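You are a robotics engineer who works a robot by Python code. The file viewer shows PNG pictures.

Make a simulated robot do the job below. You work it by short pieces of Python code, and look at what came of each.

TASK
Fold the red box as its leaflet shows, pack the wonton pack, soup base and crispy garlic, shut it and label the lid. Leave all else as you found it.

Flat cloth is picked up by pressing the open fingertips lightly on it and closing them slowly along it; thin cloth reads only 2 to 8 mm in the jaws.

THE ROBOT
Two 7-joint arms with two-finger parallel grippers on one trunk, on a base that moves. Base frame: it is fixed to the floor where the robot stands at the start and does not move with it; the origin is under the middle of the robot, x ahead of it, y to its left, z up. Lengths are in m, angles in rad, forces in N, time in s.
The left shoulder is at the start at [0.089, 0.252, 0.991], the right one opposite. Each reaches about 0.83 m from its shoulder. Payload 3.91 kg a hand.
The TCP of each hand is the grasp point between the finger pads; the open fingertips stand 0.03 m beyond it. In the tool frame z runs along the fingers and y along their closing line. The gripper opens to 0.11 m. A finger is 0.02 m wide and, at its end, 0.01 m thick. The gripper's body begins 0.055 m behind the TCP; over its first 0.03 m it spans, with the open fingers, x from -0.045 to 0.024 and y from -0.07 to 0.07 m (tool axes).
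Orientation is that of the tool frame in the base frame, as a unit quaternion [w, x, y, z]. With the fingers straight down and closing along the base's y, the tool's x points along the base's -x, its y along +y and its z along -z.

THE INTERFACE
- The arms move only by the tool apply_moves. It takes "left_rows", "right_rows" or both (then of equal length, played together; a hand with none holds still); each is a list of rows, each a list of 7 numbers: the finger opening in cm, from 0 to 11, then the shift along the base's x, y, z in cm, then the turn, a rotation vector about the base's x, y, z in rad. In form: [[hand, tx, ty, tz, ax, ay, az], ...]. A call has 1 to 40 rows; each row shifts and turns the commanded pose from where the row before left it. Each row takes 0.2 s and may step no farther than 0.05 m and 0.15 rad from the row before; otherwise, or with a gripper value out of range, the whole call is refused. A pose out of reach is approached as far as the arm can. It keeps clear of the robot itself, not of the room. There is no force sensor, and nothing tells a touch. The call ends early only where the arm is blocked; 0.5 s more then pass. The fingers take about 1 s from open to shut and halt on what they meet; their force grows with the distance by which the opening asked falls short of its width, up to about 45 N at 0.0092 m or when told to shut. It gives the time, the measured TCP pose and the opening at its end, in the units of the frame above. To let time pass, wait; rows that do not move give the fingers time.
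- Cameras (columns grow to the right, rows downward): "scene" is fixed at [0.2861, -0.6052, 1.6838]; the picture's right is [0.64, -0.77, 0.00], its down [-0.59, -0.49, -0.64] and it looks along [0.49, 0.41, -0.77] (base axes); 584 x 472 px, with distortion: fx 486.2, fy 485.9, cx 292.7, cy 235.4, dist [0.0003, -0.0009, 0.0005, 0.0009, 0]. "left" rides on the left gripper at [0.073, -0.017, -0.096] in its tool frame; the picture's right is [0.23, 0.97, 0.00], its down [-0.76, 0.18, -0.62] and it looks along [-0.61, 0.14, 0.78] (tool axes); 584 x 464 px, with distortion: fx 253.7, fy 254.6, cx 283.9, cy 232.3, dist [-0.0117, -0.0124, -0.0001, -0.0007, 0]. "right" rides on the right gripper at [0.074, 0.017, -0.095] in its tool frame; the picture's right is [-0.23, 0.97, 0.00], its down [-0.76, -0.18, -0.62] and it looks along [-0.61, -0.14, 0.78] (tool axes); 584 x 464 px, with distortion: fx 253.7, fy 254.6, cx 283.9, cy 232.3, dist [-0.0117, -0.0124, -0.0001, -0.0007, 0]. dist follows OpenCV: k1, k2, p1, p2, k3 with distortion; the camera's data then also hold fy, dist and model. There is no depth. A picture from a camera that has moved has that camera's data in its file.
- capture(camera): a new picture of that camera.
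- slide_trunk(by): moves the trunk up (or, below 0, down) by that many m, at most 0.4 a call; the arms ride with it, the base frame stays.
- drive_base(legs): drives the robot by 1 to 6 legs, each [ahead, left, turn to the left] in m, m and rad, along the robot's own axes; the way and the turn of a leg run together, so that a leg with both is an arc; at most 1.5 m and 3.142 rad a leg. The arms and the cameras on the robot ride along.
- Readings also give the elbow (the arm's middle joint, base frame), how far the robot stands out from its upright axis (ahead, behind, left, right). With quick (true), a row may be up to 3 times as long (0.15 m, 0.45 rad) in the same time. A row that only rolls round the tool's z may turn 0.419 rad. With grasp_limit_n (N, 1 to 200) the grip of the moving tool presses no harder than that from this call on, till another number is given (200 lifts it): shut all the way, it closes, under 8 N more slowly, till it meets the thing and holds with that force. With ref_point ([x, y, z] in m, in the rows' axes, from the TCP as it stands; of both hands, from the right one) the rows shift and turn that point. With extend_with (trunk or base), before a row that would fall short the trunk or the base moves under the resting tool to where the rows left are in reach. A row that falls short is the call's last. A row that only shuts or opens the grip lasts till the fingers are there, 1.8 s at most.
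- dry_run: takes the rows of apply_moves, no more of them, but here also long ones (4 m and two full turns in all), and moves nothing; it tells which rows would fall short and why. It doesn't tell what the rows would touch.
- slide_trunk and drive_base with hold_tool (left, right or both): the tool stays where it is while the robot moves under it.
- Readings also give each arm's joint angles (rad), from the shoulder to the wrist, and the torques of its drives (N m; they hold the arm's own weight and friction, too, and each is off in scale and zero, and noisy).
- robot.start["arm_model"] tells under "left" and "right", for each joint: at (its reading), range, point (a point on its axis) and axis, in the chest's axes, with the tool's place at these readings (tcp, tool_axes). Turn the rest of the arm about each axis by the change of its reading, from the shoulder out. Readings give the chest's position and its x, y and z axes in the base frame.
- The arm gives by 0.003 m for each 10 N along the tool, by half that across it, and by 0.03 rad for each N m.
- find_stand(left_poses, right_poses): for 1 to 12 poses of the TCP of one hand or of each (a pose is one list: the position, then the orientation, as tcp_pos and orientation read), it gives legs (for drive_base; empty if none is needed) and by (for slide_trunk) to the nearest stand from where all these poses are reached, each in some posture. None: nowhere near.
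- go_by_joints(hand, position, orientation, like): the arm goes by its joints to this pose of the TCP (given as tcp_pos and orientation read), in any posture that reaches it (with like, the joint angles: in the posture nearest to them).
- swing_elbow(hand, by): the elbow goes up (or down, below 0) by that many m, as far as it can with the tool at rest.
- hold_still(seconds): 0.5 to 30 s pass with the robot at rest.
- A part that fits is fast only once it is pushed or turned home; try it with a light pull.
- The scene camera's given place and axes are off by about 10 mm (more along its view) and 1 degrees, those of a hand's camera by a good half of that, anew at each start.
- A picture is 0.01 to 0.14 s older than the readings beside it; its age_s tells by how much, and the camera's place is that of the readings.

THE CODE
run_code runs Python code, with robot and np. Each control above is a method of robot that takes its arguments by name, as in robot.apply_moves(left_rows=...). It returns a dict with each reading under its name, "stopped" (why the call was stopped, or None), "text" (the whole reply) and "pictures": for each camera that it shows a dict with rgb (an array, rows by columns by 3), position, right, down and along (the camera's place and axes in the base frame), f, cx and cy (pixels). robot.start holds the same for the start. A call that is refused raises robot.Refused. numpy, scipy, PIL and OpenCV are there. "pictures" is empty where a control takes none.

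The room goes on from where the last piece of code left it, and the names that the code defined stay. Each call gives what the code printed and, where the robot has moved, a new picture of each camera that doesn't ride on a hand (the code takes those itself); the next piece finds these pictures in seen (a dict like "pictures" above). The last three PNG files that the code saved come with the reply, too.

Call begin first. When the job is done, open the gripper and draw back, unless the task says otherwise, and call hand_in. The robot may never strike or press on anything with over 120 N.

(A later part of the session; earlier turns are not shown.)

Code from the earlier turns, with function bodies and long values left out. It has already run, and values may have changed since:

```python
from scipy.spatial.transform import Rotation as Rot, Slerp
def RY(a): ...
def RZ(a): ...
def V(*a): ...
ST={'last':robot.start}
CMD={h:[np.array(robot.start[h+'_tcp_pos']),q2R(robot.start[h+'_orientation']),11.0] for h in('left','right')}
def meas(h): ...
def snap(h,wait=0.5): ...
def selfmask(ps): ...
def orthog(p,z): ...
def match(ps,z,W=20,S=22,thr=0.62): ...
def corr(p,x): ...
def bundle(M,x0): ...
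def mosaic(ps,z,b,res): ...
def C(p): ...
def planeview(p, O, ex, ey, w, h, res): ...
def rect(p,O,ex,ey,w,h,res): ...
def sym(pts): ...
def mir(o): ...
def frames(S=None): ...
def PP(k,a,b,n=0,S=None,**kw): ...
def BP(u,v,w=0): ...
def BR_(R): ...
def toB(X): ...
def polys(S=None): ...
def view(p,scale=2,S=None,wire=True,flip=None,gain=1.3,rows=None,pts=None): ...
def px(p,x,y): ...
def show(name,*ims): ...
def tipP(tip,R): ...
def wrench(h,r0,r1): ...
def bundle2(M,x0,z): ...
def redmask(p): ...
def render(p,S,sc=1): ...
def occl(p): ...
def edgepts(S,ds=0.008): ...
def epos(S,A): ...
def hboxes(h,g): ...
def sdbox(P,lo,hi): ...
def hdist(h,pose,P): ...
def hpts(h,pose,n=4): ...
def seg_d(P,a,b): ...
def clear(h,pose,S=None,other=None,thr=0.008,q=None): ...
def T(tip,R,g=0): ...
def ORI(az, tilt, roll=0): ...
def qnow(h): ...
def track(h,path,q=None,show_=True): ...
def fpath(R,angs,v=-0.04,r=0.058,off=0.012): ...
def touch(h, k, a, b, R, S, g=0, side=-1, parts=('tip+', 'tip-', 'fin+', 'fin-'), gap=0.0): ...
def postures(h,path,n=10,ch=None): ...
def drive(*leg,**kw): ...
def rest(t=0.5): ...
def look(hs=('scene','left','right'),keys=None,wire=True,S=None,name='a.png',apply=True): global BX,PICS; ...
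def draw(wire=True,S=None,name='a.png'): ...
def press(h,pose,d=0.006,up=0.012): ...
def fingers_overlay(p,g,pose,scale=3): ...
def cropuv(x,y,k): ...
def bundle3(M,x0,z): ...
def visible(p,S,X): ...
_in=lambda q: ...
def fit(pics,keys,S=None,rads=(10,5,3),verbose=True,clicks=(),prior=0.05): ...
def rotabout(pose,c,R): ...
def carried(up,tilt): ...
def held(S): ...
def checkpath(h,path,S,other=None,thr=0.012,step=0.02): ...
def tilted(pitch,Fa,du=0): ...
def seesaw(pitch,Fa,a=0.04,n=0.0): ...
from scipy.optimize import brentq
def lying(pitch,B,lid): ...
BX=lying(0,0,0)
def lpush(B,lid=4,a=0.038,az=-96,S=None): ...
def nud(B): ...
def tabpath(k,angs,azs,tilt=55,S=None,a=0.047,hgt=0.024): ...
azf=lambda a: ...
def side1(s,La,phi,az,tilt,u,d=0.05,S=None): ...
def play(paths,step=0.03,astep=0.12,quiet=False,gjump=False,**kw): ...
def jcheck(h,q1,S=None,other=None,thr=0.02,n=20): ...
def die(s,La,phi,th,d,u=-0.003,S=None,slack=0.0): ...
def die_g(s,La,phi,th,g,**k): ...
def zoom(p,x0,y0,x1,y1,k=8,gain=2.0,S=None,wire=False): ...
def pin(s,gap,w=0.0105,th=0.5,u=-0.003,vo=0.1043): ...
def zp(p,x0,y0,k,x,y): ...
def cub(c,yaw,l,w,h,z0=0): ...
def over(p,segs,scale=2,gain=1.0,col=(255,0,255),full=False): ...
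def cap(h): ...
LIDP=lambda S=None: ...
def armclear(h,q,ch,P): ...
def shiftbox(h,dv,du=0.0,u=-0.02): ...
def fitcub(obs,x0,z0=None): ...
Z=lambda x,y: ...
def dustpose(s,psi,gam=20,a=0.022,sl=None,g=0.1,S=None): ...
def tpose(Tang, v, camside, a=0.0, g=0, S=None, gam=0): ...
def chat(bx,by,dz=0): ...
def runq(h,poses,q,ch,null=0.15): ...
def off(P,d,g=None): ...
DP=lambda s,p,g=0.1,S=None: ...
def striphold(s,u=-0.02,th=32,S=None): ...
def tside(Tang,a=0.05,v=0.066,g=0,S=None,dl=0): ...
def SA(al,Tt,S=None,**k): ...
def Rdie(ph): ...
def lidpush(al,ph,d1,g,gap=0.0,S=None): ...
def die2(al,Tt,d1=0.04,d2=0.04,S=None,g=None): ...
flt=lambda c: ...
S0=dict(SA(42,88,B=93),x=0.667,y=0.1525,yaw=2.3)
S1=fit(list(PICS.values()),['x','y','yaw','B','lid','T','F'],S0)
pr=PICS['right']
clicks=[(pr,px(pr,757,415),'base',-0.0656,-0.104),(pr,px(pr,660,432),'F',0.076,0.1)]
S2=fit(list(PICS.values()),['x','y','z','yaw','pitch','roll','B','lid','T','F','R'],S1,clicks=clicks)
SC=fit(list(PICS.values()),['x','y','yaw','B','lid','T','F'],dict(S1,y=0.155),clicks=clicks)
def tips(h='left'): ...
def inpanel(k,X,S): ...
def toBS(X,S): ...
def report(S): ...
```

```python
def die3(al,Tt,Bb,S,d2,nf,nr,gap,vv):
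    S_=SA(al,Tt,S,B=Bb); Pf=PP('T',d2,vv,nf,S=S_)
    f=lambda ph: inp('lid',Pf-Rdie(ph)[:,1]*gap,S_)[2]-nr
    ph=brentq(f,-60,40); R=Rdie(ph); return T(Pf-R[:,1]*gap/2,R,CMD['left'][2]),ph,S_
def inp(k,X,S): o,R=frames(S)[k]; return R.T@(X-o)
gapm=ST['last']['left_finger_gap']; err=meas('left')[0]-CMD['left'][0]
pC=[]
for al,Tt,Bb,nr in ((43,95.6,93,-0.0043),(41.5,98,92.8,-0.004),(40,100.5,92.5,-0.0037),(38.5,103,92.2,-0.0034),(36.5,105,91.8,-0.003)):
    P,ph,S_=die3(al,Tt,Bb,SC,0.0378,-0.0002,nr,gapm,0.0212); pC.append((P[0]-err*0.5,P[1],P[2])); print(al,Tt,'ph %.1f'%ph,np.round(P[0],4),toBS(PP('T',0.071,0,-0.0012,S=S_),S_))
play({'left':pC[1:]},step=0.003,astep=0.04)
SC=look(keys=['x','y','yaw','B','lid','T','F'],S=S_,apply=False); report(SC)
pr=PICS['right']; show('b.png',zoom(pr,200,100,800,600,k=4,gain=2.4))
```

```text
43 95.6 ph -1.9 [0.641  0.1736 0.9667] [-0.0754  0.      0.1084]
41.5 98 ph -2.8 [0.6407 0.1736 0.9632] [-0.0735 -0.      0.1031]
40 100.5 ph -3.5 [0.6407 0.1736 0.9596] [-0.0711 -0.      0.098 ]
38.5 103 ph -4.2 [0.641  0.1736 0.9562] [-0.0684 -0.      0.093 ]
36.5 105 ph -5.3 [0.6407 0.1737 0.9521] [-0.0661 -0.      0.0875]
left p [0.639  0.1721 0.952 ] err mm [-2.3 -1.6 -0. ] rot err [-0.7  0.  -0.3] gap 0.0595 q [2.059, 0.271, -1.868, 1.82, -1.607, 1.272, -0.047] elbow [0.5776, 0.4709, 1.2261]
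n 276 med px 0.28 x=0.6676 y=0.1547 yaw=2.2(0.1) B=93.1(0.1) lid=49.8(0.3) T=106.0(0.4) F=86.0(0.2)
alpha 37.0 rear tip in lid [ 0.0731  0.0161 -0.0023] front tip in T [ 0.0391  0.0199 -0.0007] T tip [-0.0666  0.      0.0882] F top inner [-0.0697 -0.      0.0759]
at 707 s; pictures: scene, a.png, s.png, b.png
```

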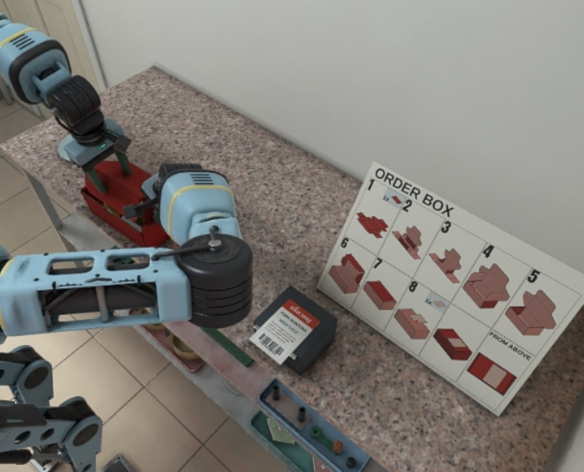

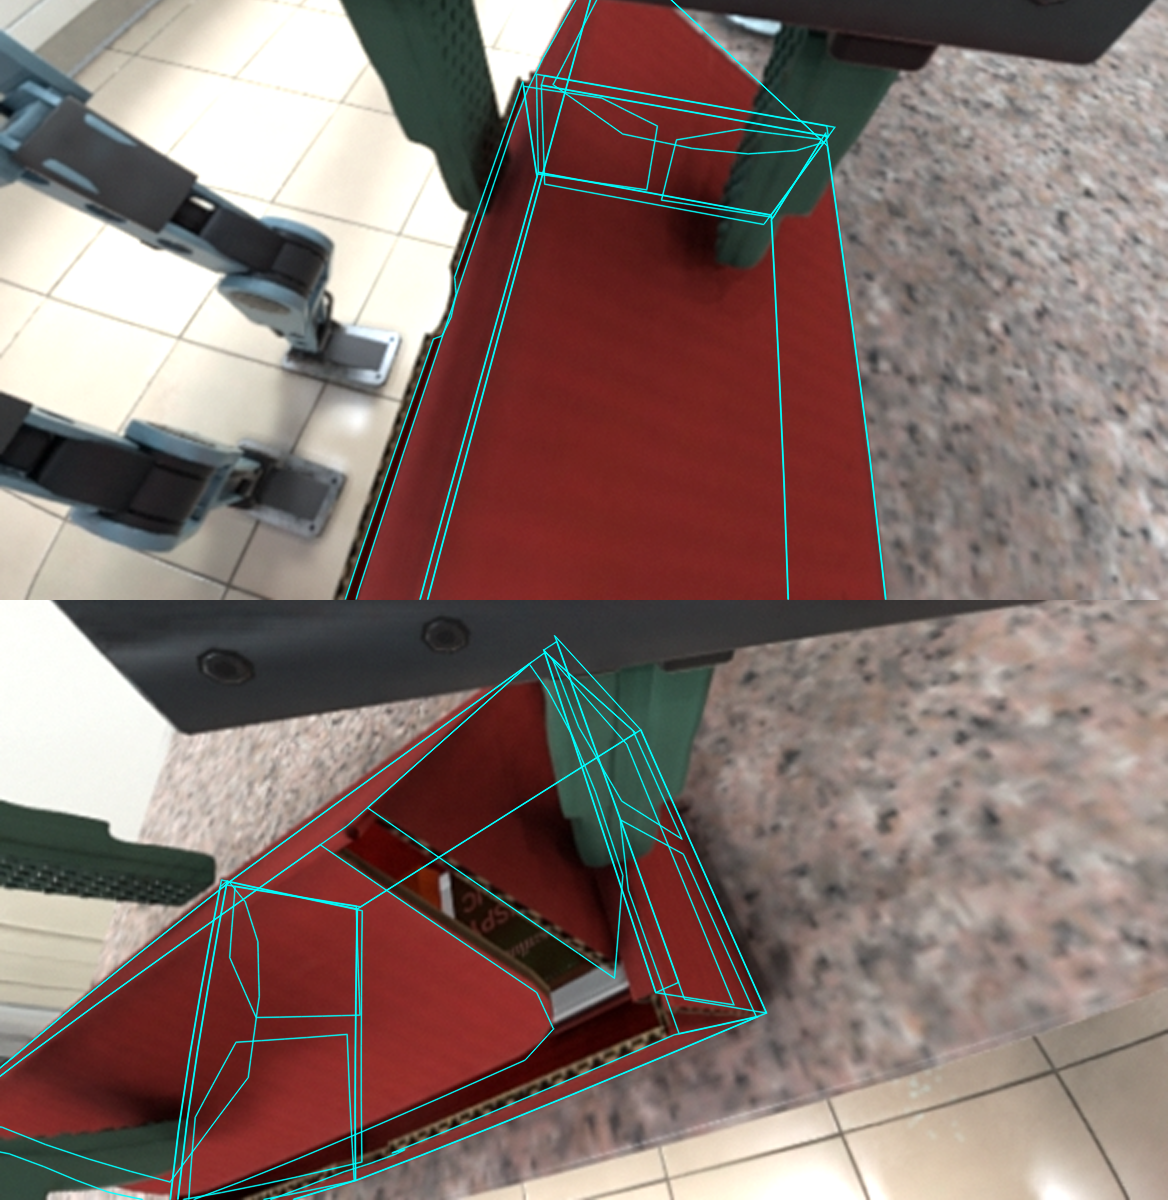

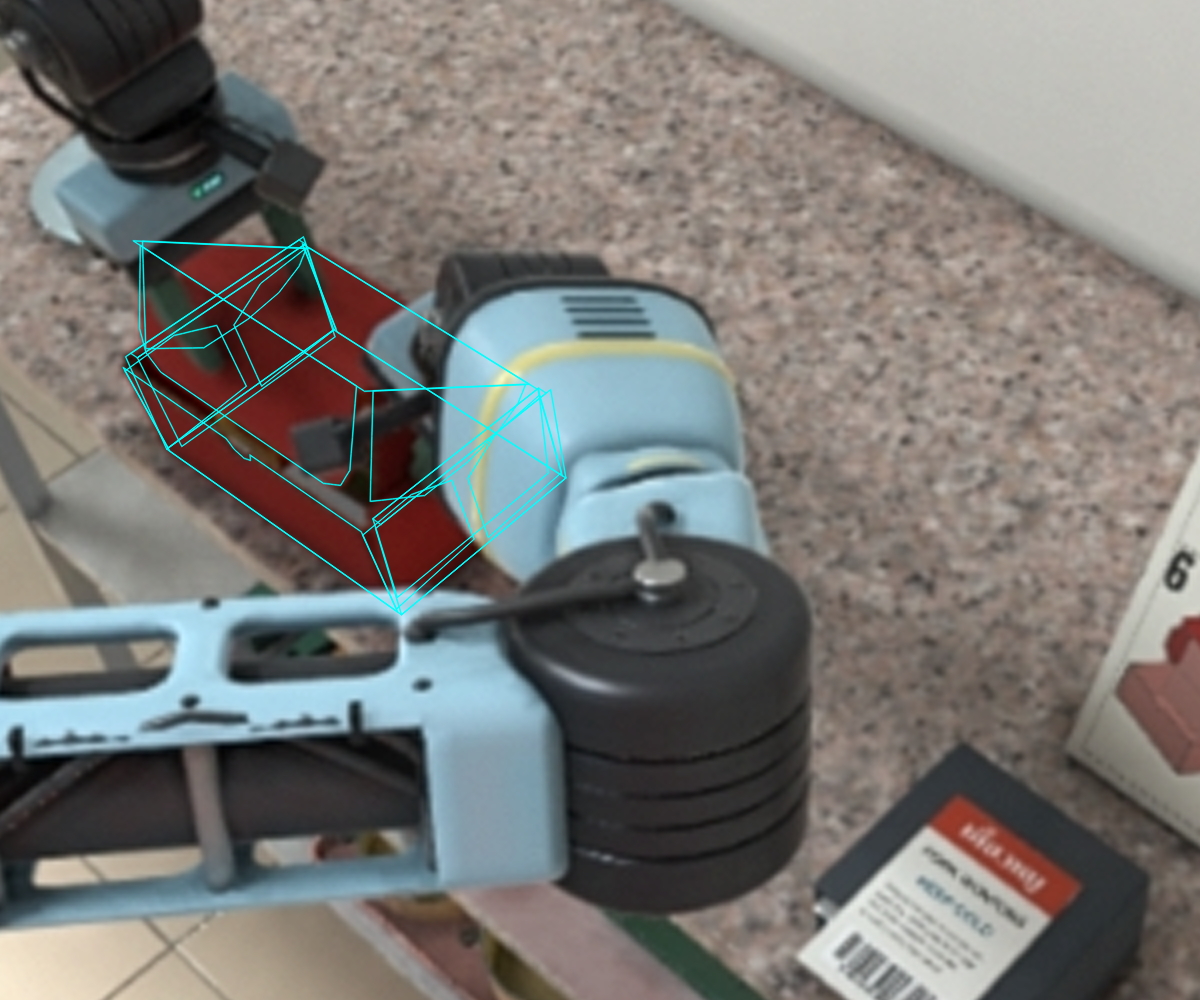

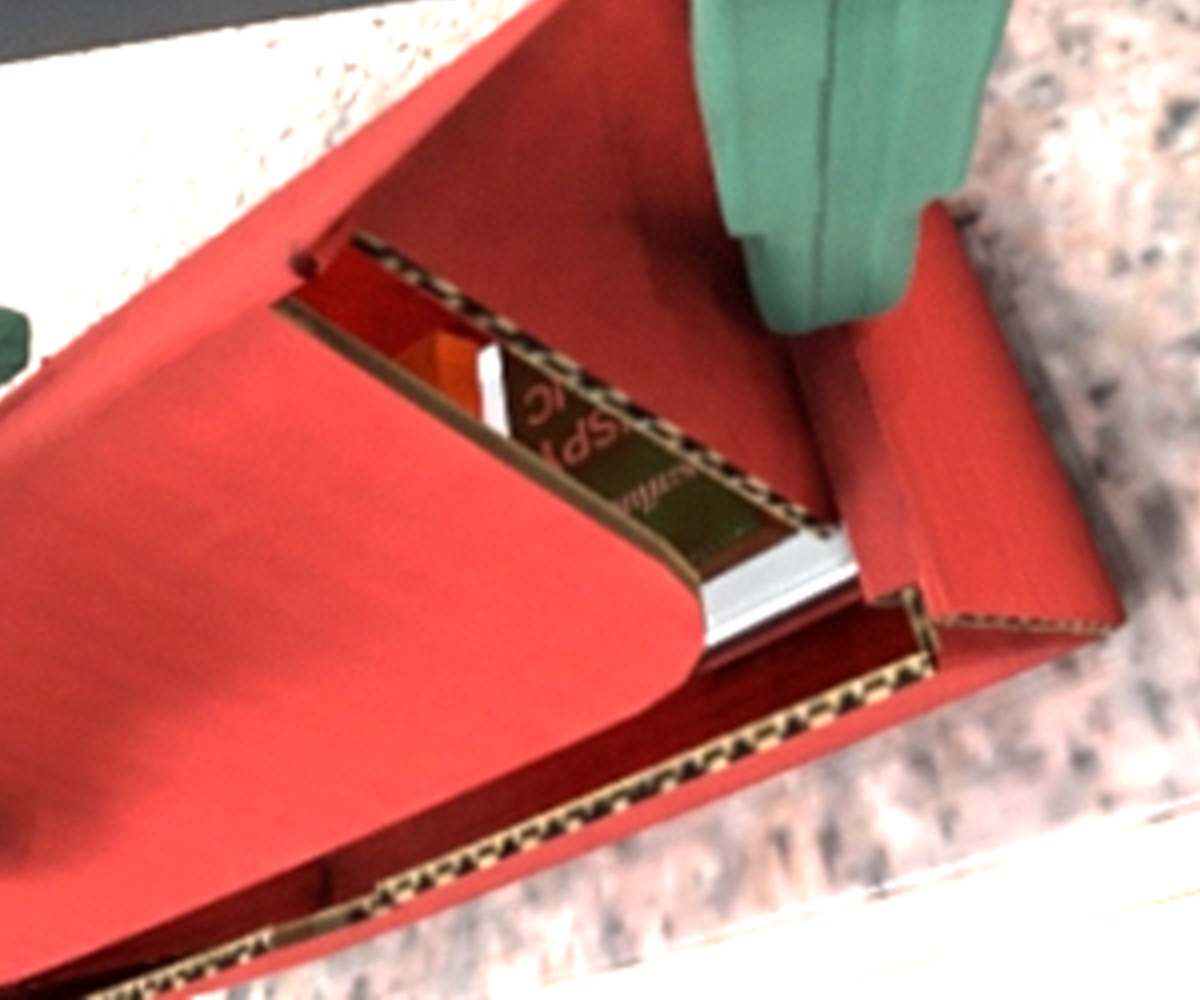

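```python
def swing(deg,S,shift=V(0,0,0),n=None):
    o,Rl=frames(S)['lid']; ax=RZ(S['yaw'])@V(0,1,0); p0,R0,g=CMD['left']; out=[]
    n=n or max(1,int(abs(deg)/1.5+0.5))
    for i in range(1,n+1):
        Q=Rot.from_rotvec(-ax*np.radians(deg*i/n)).as_matrix(); out.append((o+Q@(p0-o)+shift*min(1,2*i/n),Q@R0,g))
    return out
r0=rest(); play({'left':swing(7,SC,V(0.0008,0,0))},step=0.004,astep=0.04); r1=rest(); print(wrench('left',r0,r1))
SC=look(keys=['x','y','yaw','B','lid','T','F'],S=dict(SC,lid=SC['lid']+7),apply=False); report(SC)
pr=PICS['right']; show('b.png',zoom(pr,200,100,800,600,k=4,gain=2.4))
```

```text
left p [0.6322 0.173  0.9413] err mm [-1.7 -0.4  0.4] rot err [-0.5 -0.2 -0.4] gap 0.0594 q [2.068, 0.26, -1.915, 1.913, -1.775, 1.25, 0.103] elbow [0.5801, 0.4666, 1.2255]
[-0.3829  0.0609 -0.7591]
n 282 med px 0.29 x=0.6677 y=0.1537 yaw=2.2(0.1) B=92.4(0.1) lid=57.5(0.2) T=102.1(0.3) F=86.3(0.2)
alpha 30.1 rear tip in lid [ 0.0732  0.0182 -0.0028] front tip in T [0.0386 0.0221 0.0021] T tip [-0.0706 -0.      0.0741] F top inner [-0.0694  0.      0.0759]
at 710 s; pictures: scene, a.png, s.png, b.png
```

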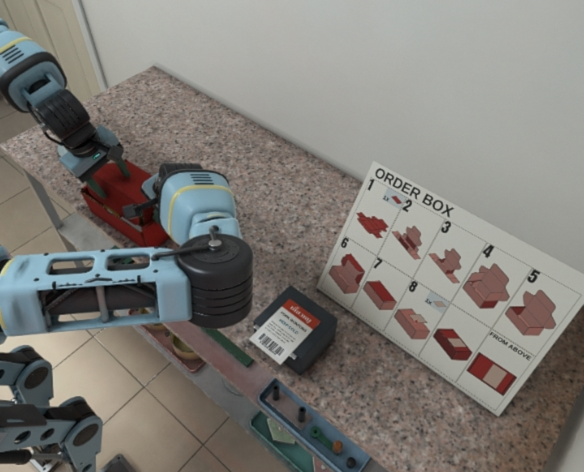

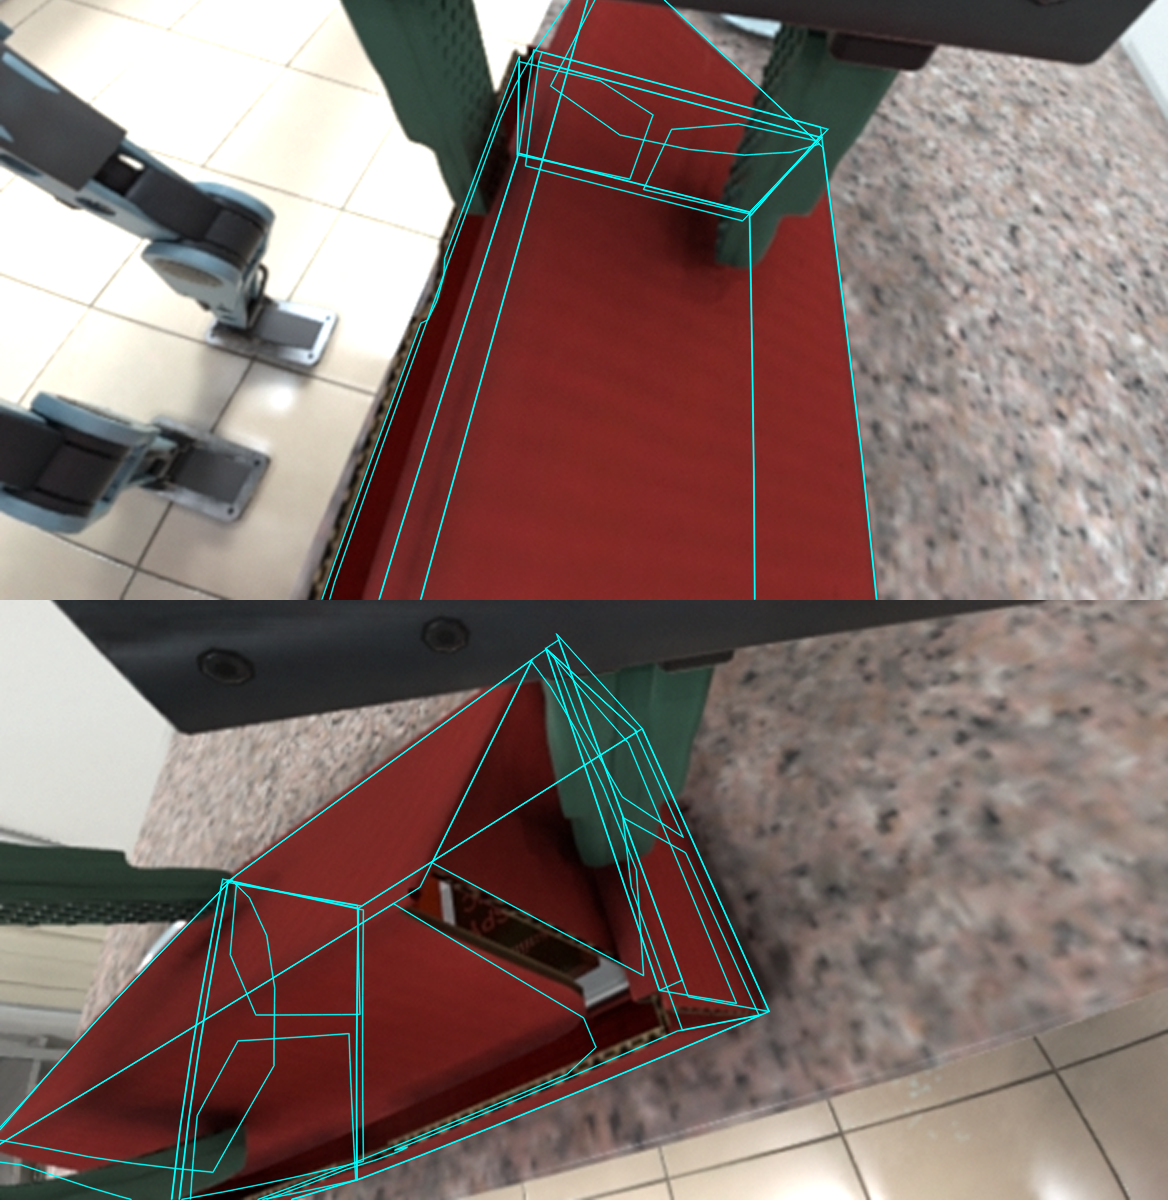

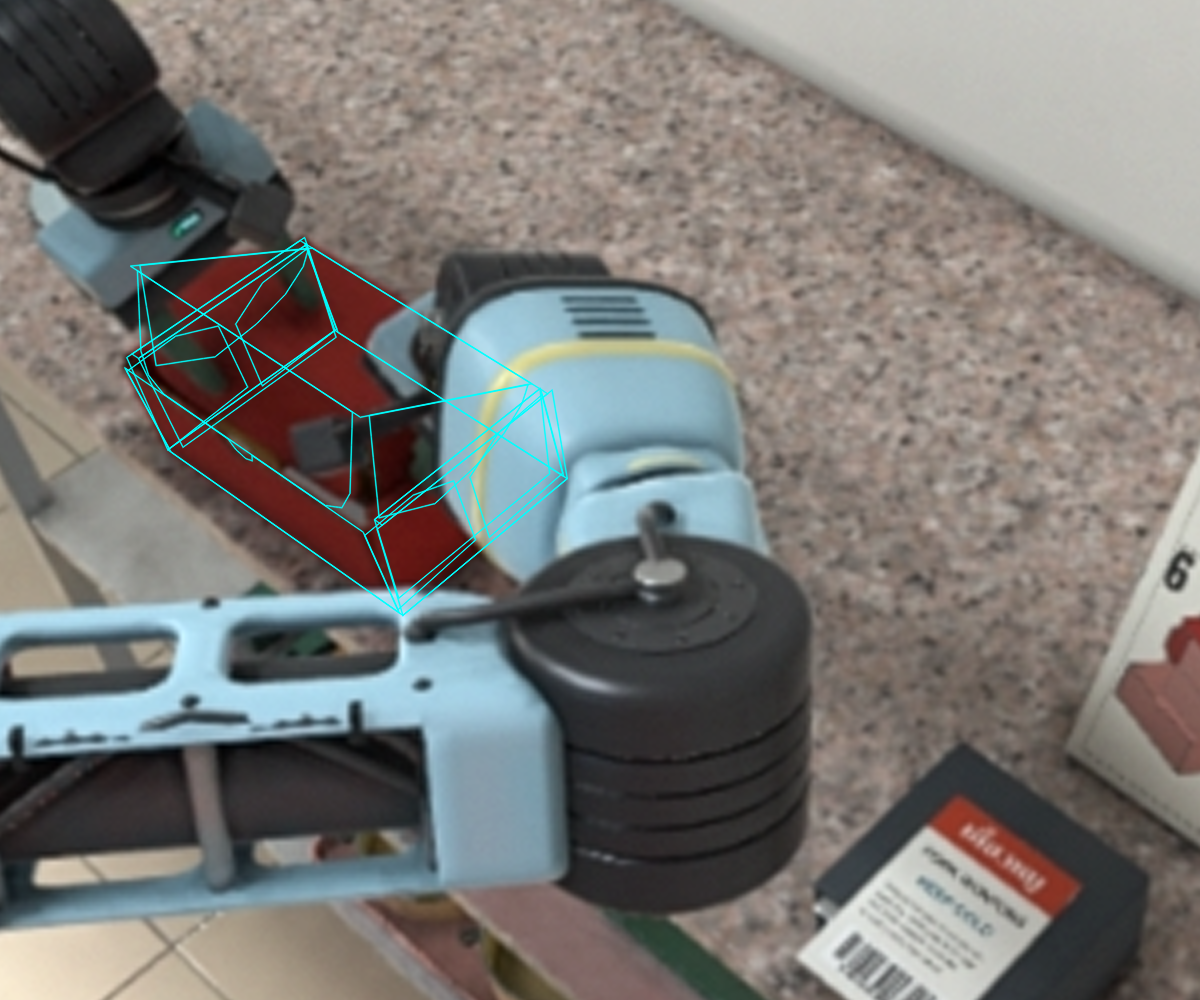

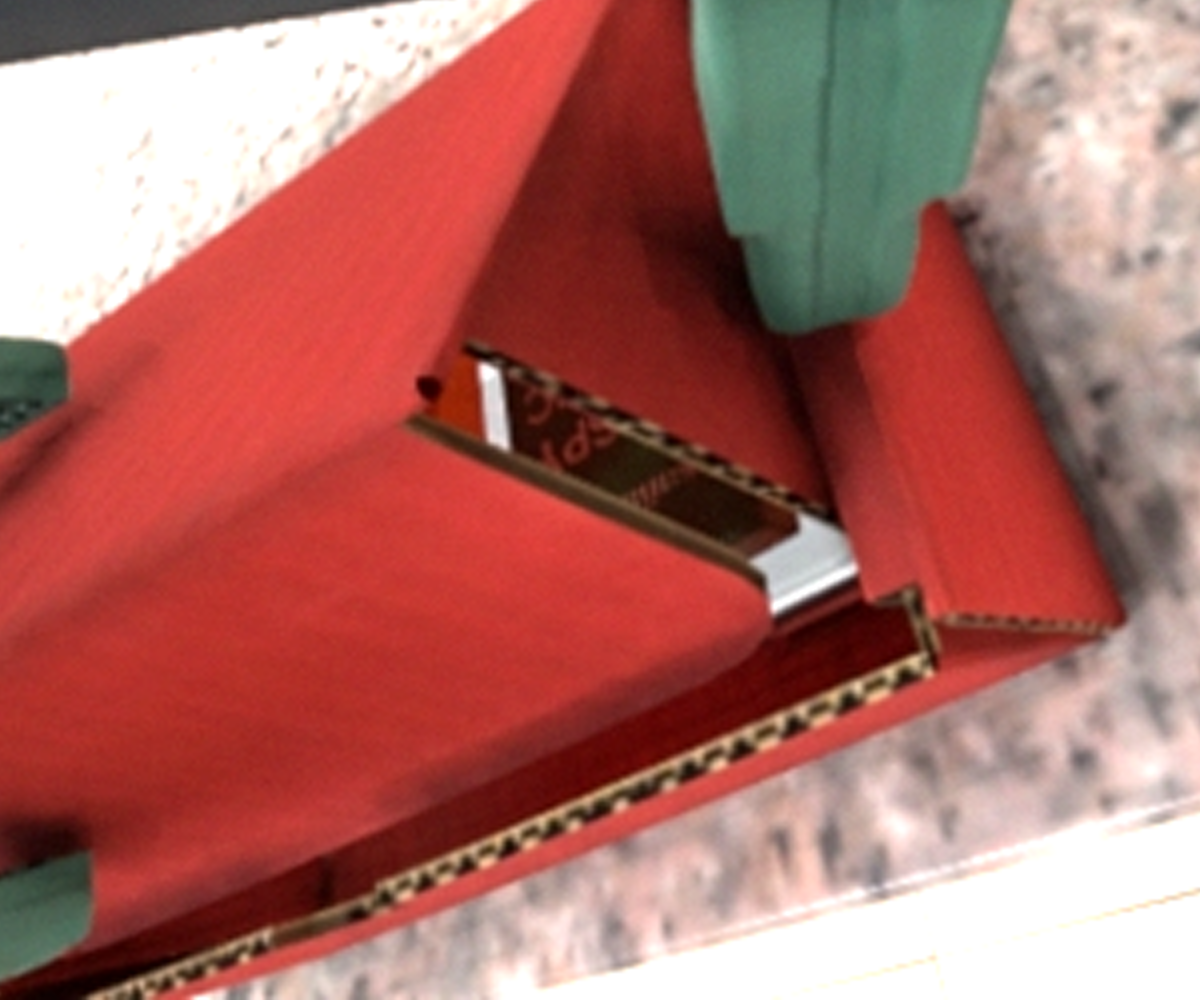

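```python
print(SC)
print(CMD)
pr=cap('right'); pl=cap('left')
```

```text
{'x': 0.6677406163862962, 'y': 0.1536943715260642, 'z': np.float64(0.8015), 'yaw': 2.206880523916303, 'pitch': np.float64(0.0), 'roll': 0, 'F': 86.26253901624017, 'B': 92.39727768651284, 'FL': 90, 'FR': 90, 'BL': 90, 'BR': 90, 'lid': 57.46472012288257, 'DL': 88, 'DR': 90, 'T': 102.12074032656238, 'L': 89.5, 'R': 87.8, 'Li': 178, 'Ri': 178}
{'left': [array([0.6339, 0.1734, 0.9409]), array([[-0.0222, -0.977 ,  0.2123],
       [-0.9997,  0.0233,  0.0025],
       [-0.0074, -0.2122, -0.9772]]), 5.9], 'right': [array([0.649 , 0.0313, 0.8989]), array([[-0.9997,  0.0207,  0.0129],
       [ 0.0244,  0.8478,  0.5298],
       [-0.    ,  0.5299, -0.848 ]]), 0.0]}
at 710 s; pictures: none, as the robot has not moved
```

```python
SC['T']=106.5
look(S=SC,wire=True)
report(SC)
show('b.png',zoom(PICS['right'],200,100,800,600,k=4,gain=2.4))
```

```text
alpha 30.1 rear tip in lid [ 0.0731  0.0182 -0.0027] front tip in T [ 0.0387  0.0221 -0.0008] T tip [-0.0654 -0.      0.0726] F top inner [-0.0694  0.      0.0759]
at 710 s; pictures: scene, a.png, s.png, b.png
```

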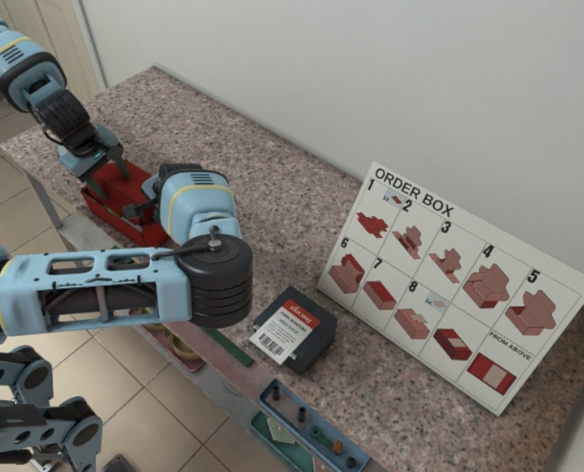

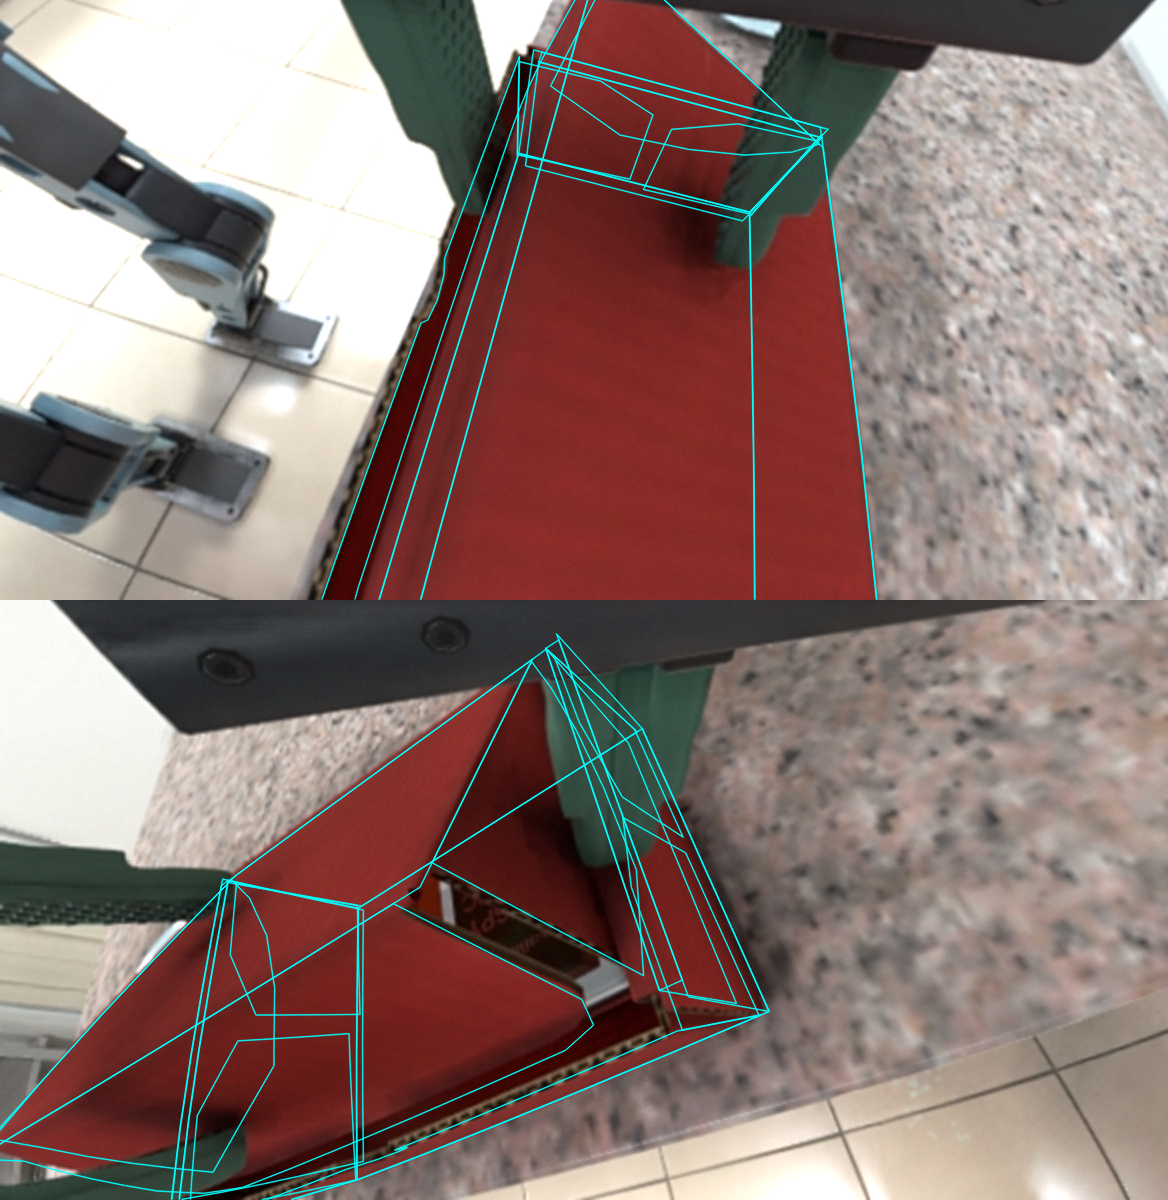

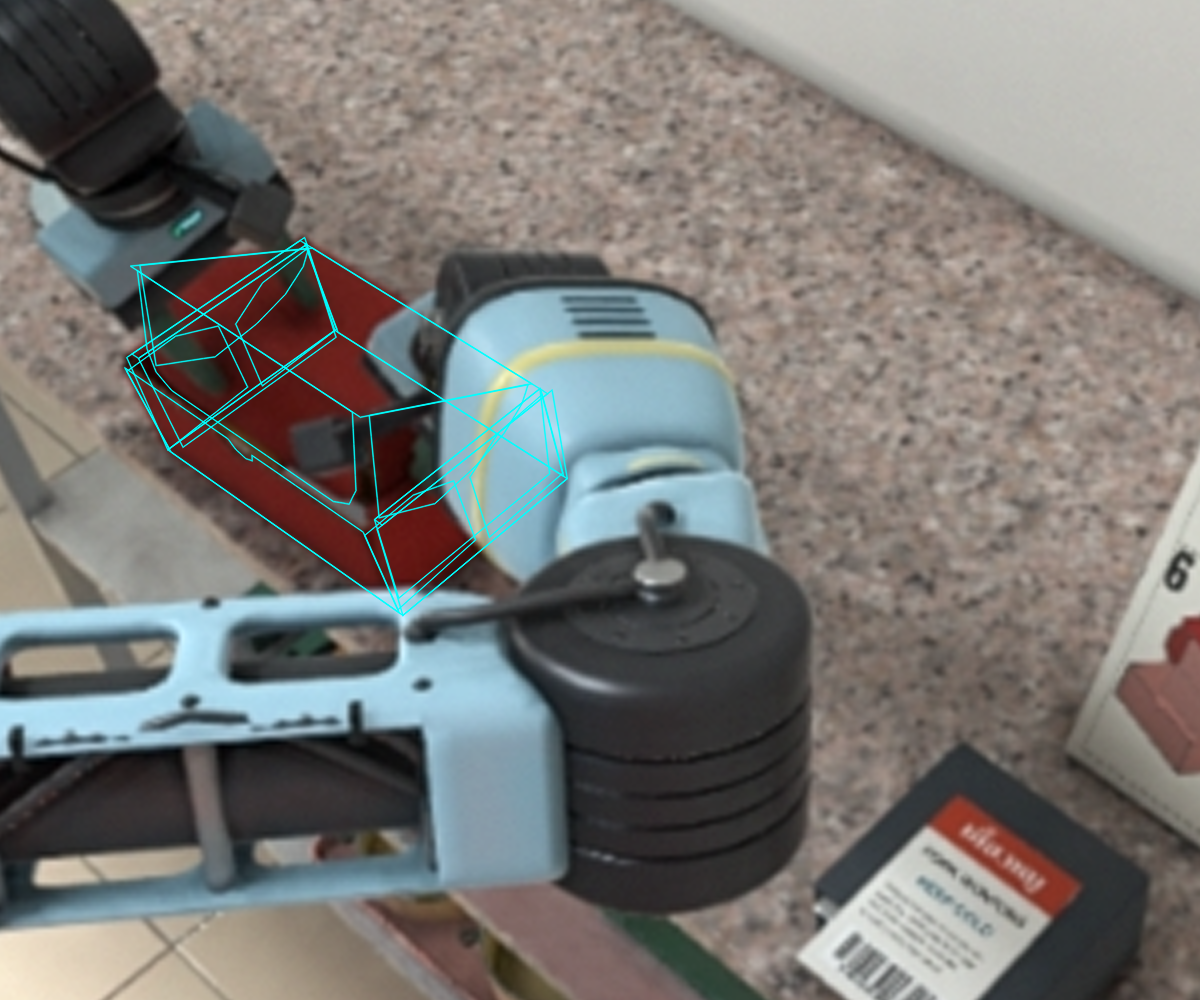

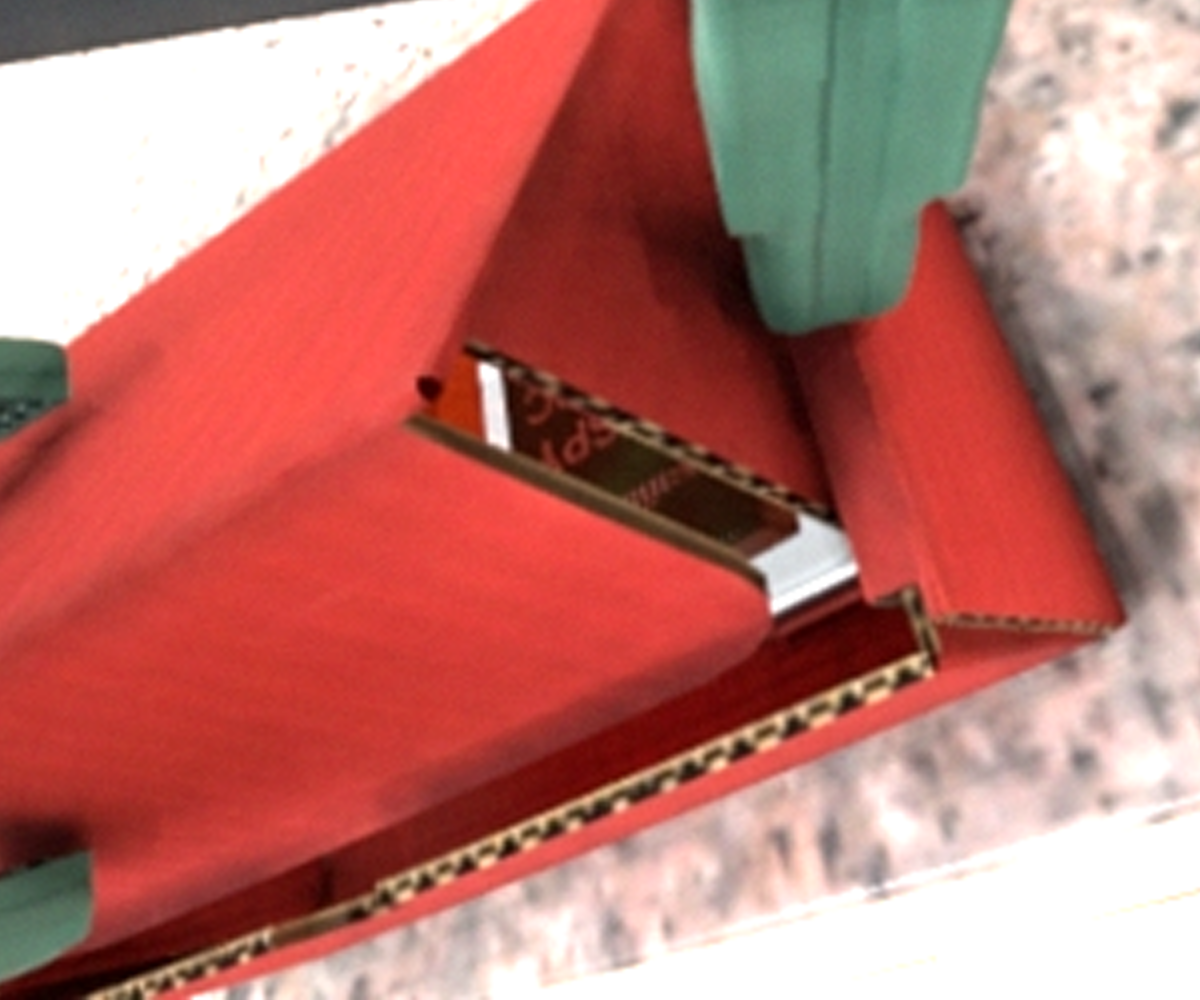

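```python
r0=ST['last']
play({'left':swing(4,SC)},step=0.004,astep=0.04)
SC=dict(SC); SC['lid']+=4
look(S=SC,wire=True)
report(SC)
show('b.png',zoom(PICS['right'],200,100,800,600,k=4,gain=2.4))
try: print(wrench('left',r0,ST['last']))
except Exception as e: print(e)
```

```text
left p [0.6288 0.1726 0.9346] err mm [-1.  -0.7  0.5] rot err [-0.5  0.2 -0.2] gap 0.0593 q [2.065, 0.248, -1.943, 1.957, -1.869, 1.253, 0.188] elbow [0.5856, 0.4613, 1.2257]
alpha 26.1 rear tip in lid [ 0.0727  0.0181 -0.0031] front tip in T [ 0.0381  0.0218 -0.0003] T tip [-0.0647 -0.      0.0637] F top inner [-0.0694  0.      0.0759]
[-0.3646 -0.2314 -0.1707]
at 712 s; pictures: scene, a.png, s.png, b.png
```

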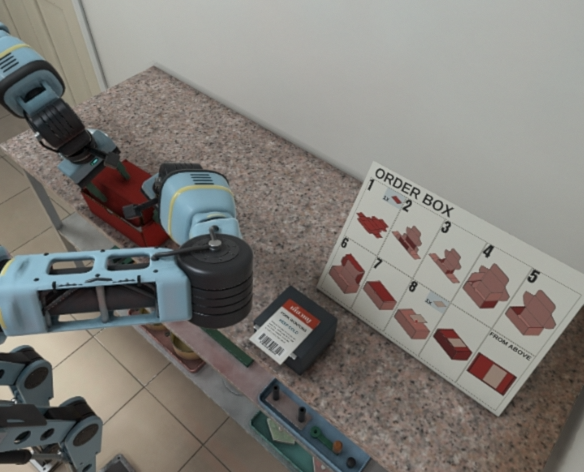

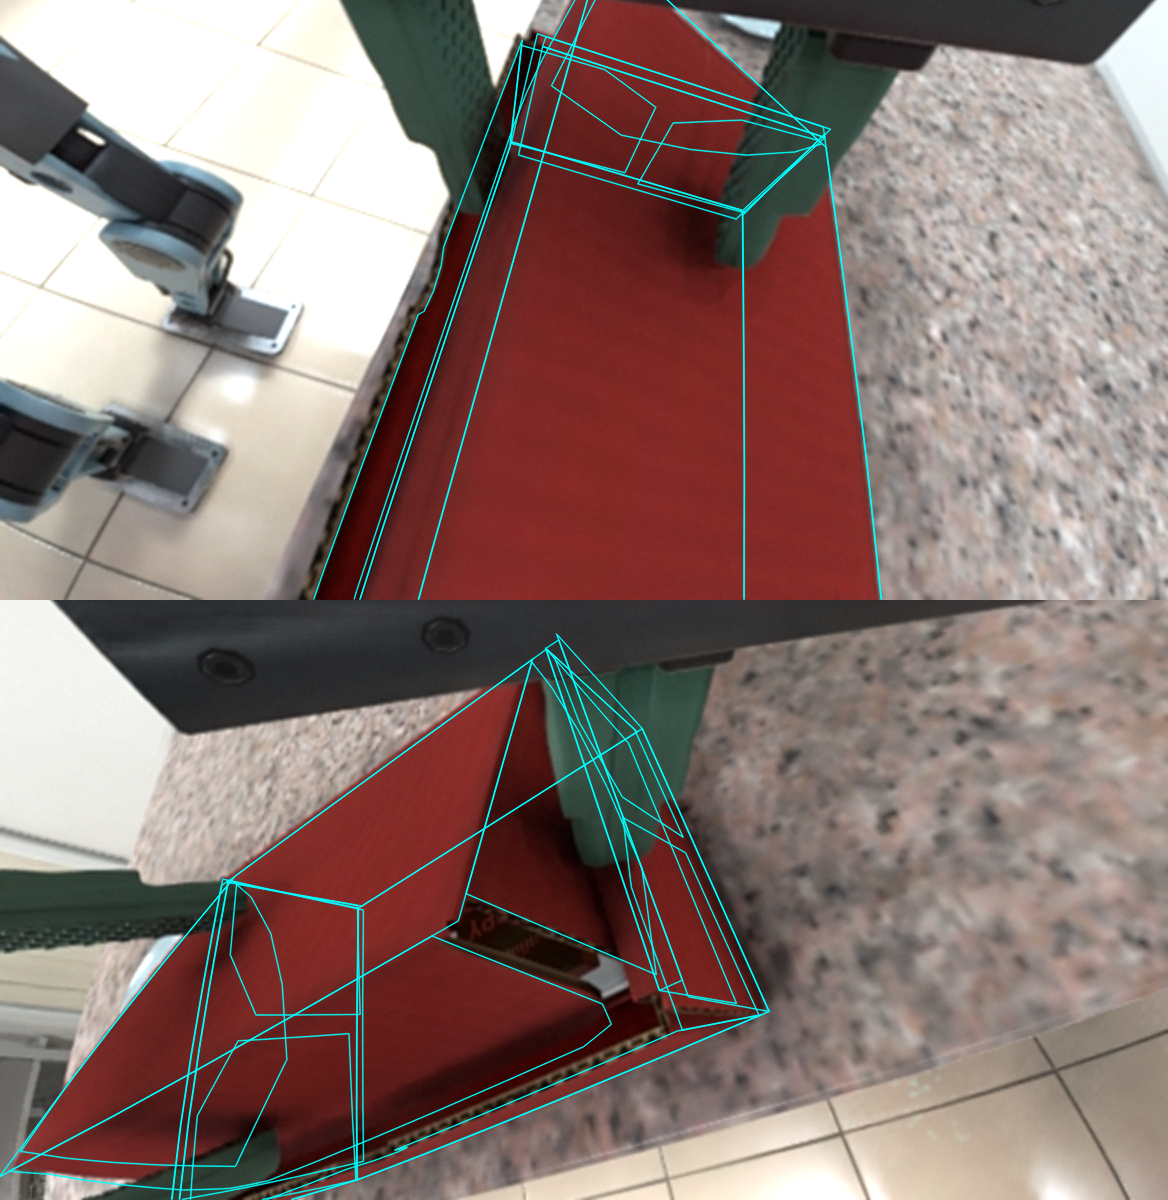

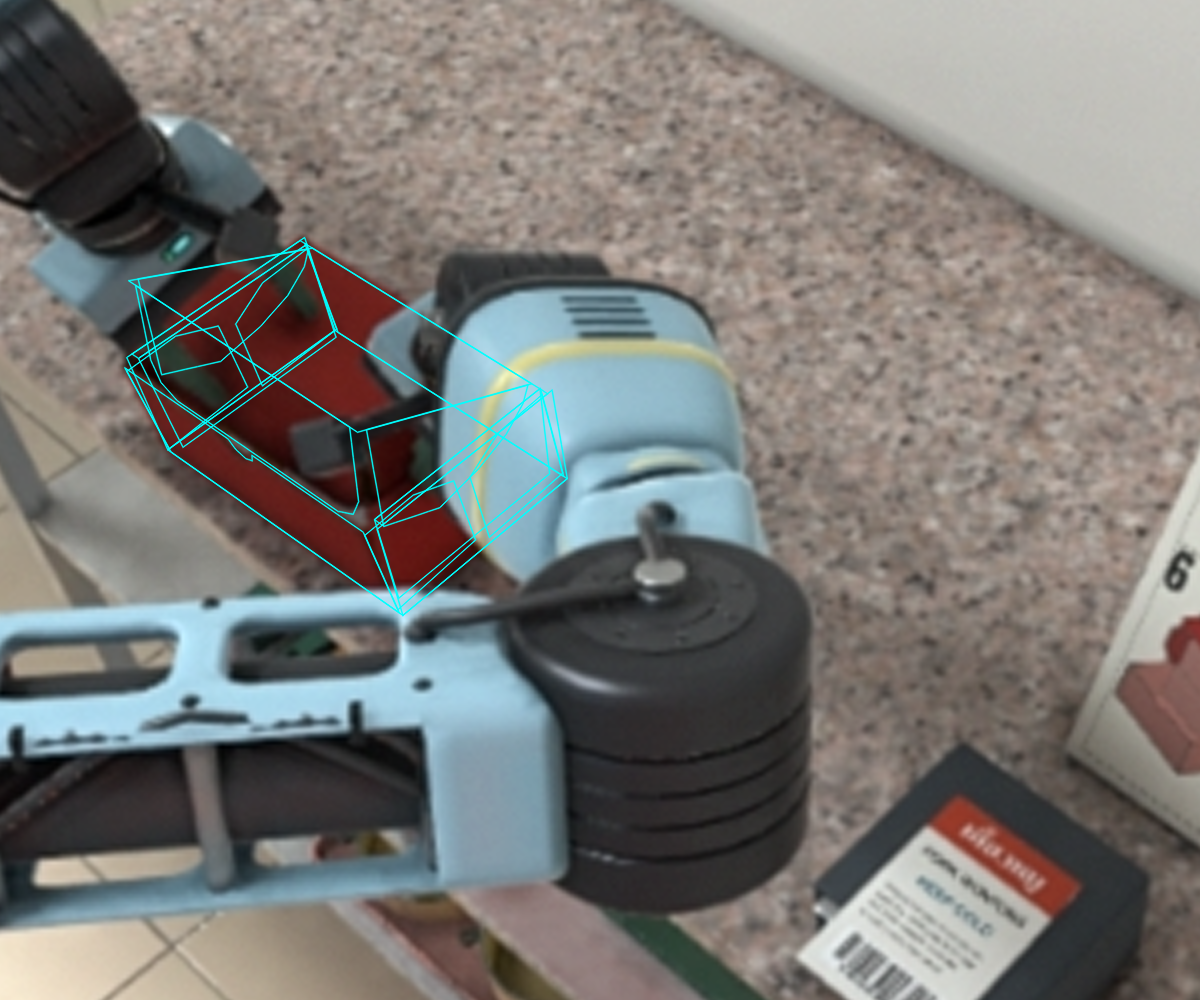

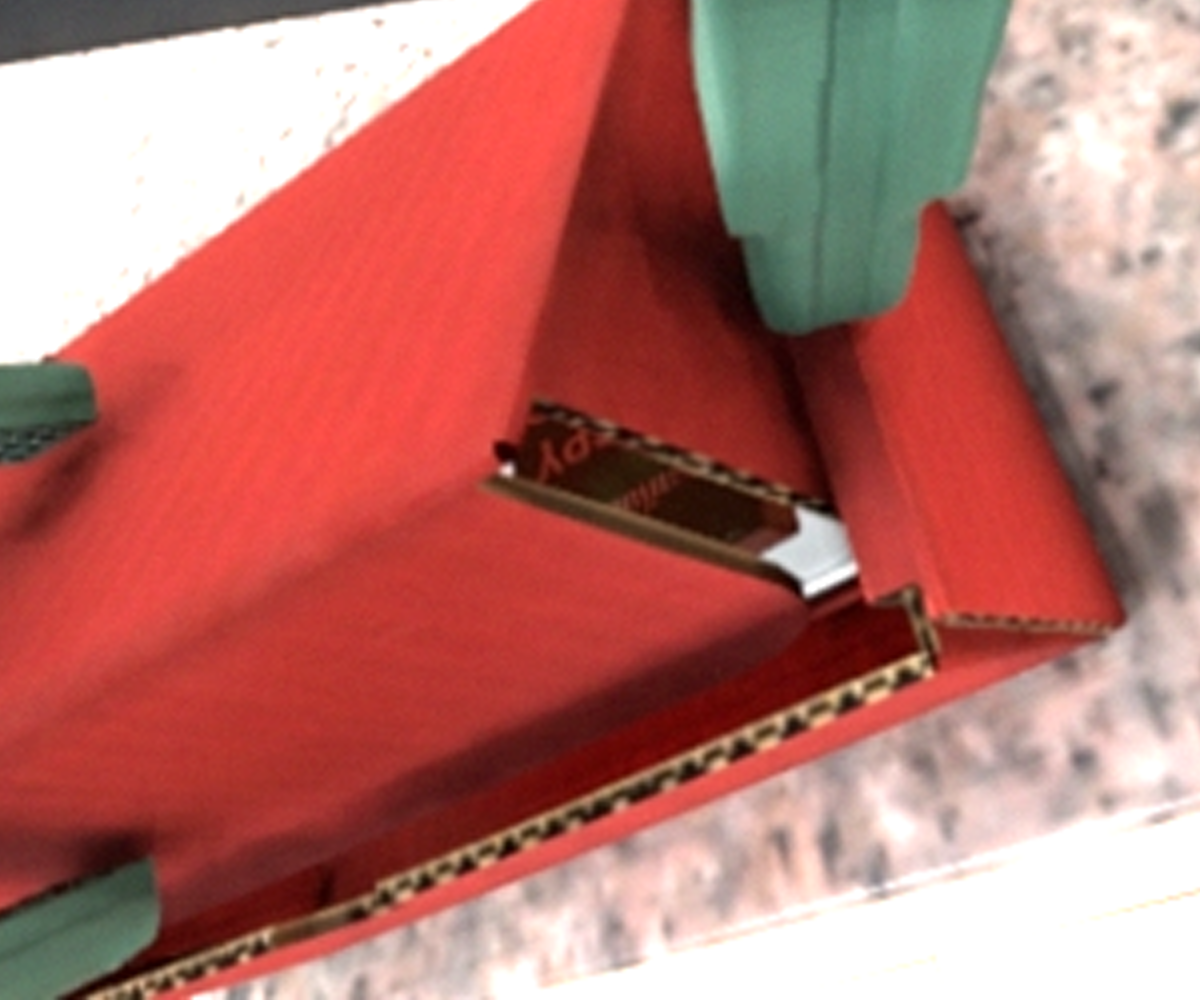

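```python
r0=ST['last']
play({'left':swing(3,SC)},step=0.004,astep=0.04)
SC=dict(SC); SC['lid']+=3
look(S=SC,wire=False)
report(SC)
a,b=tips(); print(toBS(a,SC),toBS(b,SC))
show('b.png',zoom(PICS['right'],0,100,800,600,k=3,gain=2.4))
print(wrench('left',r0,ST['last']))
```

```text
left p [0.6258 0.172  0.9308] err mm [-1.2 -1.1  2. ] rot err [-0.4  0.2 -0.2] gap 0.0592 q [2.063, 0.236, -1.962, 1.984, -1.941, 1.262, 0.251] elbow [0.5804, 0.4587, 1.2223]
alpha 23.1 rear tip in lid [ 0.0735  0.0177 -0.0046] front tip in T [ 0.0366  0.0214 -0.0006] T tip [-0.0638 -0.      0.0571] F top inner [-0.0694  0.      0.0759]
[-0.0034  0.0177  0.1106] [-0.0592  0.0214  0.0911]
[-0.1773  0.3206 -0.0158]
at 713 s; pictures: scene, a.png, s.png, b.png
```

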